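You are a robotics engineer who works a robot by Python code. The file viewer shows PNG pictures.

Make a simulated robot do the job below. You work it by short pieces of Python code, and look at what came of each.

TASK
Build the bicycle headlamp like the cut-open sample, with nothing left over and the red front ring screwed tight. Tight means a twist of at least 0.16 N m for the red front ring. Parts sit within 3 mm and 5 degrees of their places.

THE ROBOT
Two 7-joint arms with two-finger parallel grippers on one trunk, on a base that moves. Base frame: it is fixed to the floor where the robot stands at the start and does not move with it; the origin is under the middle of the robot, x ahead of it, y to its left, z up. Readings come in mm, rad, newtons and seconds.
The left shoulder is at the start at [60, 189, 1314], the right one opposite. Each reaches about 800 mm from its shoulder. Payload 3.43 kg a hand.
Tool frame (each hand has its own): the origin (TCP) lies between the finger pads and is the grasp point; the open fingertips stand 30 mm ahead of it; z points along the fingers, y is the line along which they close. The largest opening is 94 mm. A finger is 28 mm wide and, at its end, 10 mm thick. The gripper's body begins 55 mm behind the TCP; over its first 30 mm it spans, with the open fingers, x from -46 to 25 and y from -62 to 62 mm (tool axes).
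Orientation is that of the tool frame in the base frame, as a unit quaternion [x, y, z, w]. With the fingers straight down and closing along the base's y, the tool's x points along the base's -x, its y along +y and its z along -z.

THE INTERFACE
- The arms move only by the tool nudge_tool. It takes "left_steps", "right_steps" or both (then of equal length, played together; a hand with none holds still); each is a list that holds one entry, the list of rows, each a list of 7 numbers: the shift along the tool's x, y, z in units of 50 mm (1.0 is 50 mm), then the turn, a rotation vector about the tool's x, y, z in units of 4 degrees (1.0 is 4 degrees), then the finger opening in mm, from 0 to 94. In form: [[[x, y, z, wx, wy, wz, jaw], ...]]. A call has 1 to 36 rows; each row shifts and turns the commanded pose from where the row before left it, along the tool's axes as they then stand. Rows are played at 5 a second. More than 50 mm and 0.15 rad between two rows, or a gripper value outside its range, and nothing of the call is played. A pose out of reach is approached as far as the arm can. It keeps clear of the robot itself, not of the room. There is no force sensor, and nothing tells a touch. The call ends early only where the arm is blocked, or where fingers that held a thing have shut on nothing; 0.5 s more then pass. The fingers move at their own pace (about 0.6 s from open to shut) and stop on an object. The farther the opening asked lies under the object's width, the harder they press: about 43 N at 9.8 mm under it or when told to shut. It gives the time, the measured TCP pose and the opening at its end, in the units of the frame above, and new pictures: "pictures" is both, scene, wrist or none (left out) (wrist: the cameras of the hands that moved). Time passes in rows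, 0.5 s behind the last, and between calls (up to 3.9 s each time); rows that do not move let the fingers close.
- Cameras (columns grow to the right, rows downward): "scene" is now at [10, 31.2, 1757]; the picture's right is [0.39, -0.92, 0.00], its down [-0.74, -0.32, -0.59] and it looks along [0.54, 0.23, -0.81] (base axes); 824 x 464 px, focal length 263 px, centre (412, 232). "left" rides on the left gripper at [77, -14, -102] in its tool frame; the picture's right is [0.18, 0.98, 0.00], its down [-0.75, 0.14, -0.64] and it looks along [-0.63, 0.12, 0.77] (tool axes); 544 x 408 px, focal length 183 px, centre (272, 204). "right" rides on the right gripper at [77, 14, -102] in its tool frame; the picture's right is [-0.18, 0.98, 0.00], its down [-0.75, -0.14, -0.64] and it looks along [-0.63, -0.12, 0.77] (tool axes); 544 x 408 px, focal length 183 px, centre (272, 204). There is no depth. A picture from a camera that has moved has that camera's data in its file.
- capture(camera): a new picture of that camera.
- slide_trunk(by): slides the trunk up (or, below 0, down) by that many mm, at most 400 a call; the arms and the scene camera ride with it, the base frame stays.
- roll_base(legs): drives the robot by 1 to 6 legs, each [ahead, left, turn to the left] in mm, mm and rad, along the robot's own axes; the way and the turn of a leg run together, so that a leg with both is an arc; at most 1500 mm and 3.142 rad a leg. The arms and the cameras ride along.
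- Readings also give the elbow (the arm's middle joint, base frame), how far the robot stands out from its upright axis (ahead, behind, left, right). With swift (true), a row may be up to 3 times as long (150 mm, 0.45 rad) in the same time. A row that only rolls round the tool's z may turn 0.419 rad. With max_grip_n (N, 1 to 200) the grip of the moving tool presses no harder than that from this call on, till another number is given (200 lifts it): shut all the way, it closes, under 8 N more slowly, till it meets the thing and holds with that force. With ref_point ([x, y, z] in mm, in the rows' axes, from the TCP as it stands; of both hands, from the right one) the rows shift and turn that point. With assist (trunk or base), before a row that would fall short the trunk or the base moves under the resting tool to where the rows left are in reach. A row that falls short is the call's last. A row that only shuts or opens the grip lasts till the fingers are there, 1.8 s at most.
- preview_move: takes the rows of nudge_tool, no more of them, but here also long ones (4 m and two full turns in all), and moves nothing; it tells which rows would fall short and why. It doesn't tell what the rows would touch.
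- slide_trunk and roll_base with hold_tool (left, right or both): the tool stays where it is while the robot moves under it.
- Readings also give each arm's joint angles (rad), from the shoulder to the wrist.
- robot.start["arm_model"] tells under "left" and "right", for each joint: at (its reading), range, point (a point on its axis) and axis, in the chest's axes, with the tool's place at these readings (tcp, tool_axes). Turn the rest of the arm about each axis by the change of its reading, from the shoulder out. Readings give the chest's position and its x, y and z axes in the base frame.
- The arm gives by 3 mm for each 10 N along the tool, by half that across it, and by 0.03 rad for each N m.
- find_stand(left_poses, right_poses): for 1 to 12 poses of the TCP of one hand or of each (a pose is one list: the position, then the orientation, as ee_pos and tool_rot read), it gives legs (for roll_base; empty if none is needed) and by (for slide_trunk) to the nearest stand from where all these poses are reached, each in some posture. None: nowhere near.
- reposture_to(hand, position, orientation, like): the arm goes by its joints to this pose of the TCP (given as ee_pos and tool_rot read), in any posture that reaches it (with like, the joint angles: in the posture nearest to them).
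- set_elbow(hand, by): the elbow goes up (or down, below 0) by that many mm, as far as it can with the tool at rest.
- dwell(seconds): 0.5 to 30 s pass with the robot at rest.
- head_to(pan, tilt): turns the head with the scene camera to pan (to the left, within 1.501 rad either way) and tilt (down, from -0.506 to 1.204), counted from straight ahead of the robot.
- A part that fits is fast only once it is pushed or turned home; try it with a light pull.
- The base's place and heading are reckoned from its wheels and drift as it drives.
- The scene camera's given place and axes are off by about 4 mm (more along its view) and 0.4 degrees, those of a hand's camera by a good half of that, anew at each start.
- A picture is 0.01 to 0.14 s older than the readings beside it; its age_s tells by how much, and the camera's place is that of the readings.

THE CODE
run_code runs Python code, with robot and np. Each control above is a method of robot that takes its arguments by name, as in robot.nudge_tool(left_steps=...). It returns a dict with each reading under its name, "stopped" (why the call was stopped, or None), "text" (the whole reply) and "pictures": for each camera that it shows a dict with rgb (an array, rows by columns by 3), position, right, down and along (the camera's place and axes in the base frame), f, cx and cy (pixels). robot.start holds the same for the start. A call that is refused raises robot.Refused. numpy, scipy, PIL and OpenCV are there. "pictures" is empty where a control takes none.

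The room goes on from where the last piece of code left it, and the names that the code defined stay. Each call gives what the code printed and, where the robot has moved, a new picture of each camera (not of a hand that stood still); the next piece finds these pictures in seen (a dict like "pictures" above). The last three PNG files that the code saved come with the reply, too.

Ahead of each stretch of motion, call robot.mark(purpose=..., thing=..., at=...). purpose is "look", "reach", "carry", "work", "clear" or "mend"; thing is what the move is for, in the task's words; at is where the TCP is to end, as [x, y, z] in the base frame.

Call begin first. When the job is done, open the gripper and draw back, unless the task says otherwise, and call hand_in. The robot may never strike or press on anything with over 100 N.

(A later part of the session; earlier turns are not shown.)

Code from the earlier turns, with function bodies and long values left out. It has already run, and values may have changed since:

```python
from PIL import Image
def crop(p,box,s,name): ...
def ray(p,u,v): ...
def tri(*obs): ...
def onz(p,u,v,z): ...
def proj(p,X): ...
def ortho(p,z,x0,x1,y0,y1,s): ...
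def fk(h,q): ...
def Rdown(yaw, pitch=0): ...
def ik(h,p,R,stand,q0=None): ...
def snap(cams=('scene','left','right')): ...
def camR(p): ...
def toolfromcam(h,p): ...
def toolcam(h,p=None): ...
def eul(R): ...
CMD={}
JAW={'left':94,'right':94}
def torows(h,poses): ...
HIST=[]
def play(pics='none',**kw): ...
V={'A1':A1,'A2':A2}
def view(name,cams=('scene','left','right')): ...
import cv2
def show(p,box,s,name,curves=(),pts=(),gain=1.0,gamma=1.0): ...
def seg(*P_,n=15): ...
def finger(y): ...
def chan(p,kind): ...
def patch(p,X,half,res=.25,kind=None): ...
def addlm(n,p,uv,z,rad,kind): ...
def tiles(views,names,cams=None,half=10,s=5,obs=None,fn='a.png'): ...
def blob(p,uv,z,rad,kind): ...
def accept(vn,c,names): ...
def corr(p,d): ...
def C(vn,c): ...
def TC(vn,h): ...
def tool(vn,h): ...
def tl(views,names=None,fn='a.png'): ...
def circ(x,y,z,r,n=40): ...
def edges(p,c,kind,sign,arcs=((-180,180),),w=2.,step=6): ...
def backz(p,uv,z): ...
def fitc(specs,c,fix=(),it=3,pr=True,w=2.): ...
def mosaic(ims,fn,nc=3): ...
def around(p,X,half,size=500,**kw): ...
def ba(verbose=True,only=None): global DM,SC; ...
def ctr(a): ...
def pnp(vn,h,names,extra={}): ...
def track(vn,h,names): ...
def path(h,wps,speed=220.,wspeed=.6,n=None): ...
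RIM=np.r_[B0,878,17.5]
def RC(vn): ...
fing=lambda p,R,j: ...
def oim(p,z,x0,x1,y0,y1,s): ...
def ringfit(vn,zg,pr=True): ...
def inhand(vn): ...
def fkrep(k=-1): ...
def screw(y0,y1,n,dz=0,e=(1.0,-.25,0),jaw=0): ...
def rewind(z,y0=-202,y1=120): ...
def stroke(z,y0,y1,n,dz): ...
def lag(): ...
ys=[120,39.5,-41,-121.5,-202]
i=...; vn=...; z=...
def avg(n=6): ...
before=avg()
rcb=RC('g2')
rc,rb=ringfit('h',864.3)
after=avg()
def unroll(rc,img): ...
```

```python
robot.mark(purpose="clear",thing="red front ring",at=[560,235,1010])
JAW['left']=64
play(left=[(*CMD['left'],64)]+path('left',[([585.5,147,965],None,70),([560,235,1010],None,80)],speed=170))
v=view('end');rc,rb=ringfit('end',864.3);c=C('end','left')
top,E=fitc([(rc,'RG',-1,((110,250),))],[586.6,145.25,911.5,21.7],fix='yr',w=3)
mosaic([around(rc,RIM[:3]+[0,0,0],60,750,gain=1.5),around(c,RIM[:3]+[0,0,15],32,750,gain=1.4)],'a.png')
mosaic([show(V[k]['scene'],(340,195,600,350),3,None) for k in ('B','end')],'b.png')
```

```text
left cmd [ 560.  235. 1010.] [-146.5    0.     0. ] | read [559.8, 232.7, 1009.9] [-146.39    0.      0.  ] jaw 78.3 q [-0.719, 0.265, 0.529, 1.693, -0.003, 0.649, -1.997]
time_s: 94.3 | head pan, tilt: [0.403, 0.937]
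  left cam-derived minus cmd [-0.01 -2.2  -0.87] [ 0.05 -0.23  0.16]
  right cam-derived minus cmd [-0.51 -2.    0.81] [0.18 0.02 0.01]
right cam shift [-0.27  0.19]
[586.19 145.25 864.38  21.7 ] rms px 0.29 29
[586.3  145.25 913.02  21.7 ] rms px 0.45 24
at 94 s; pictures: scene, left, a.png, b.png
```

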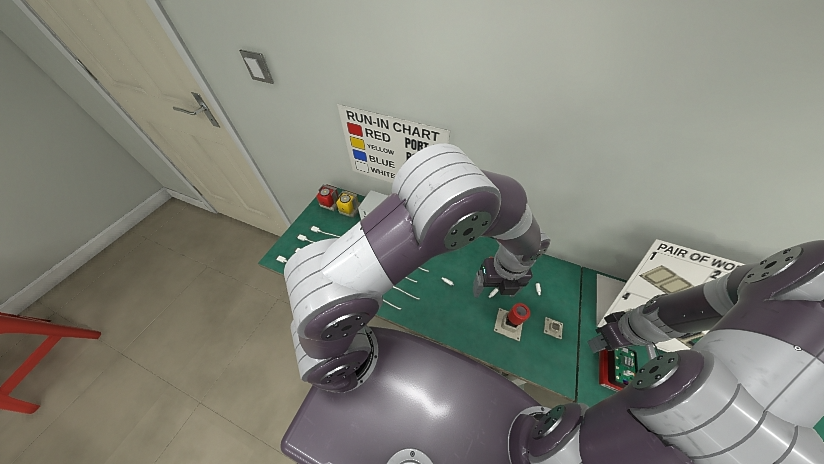

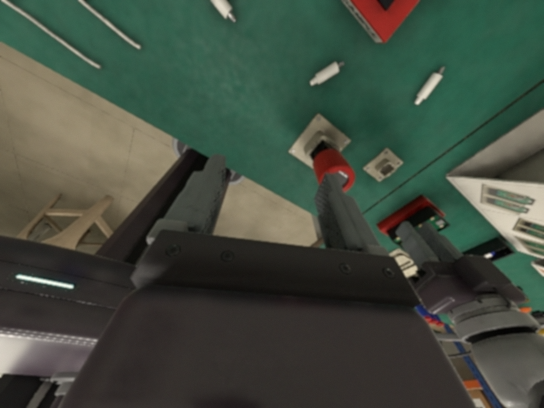

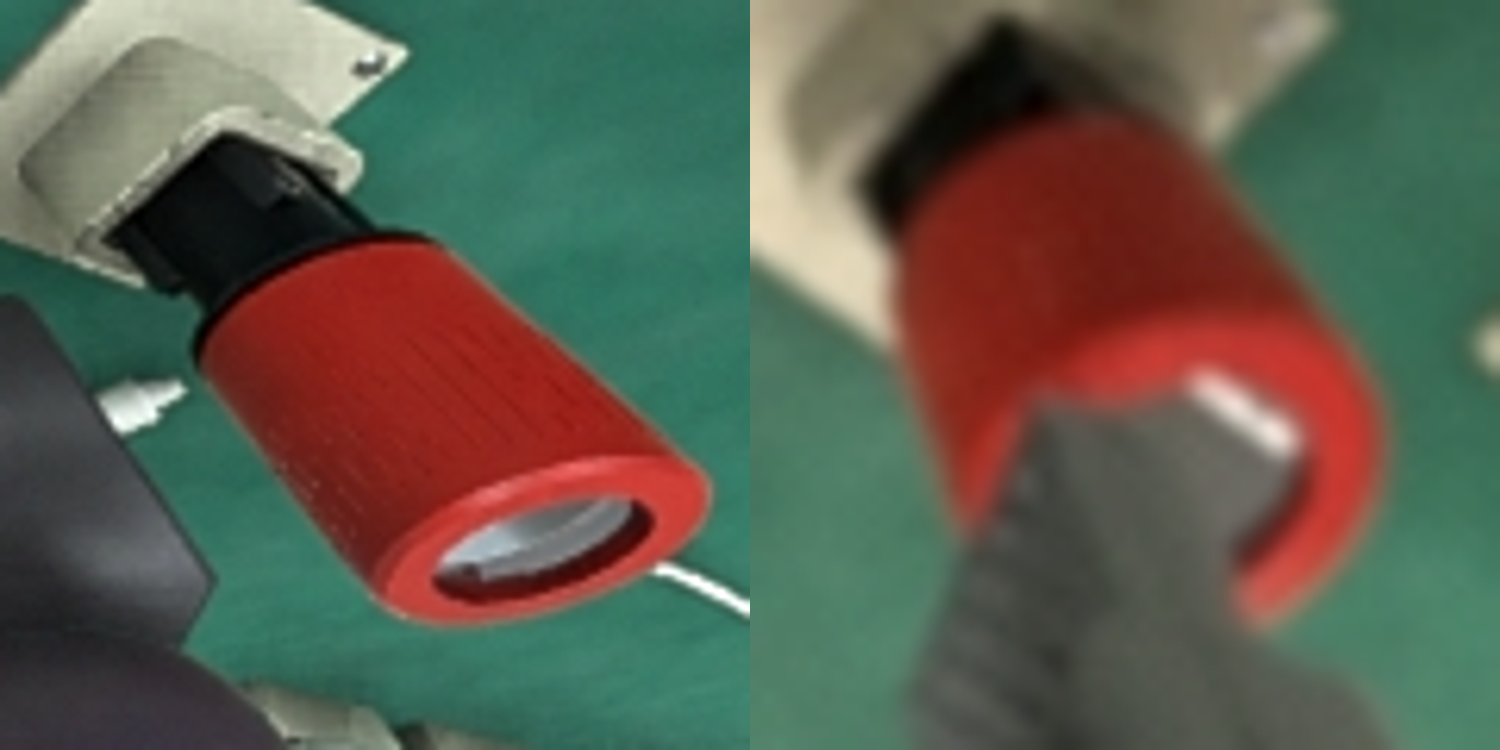

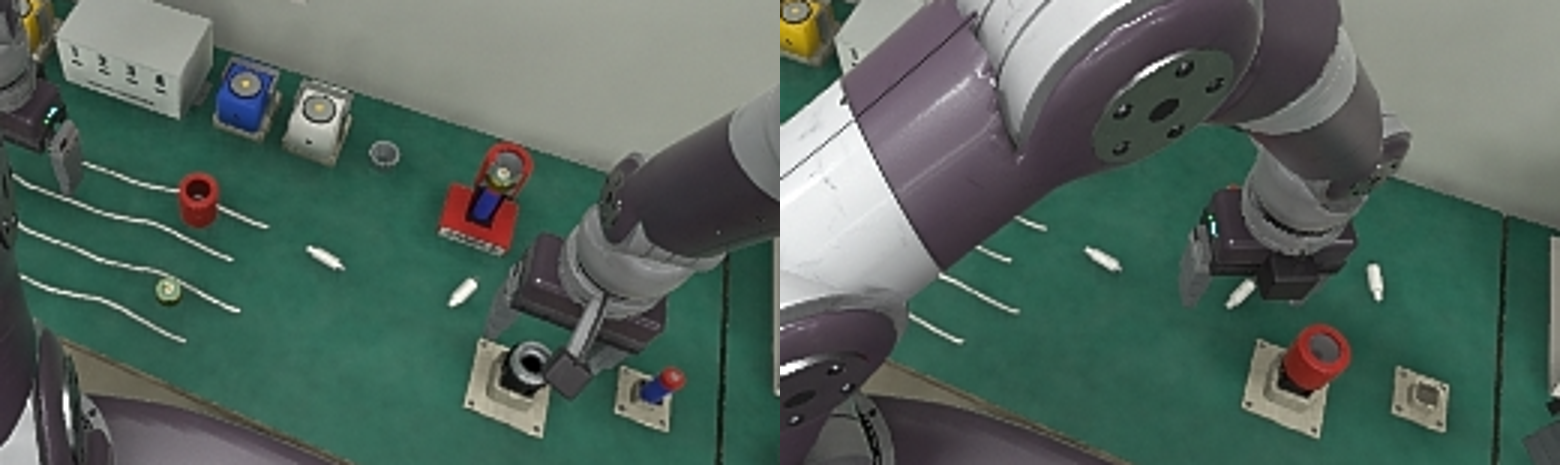

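Request:
hand_in()

```text
Handed in.
```

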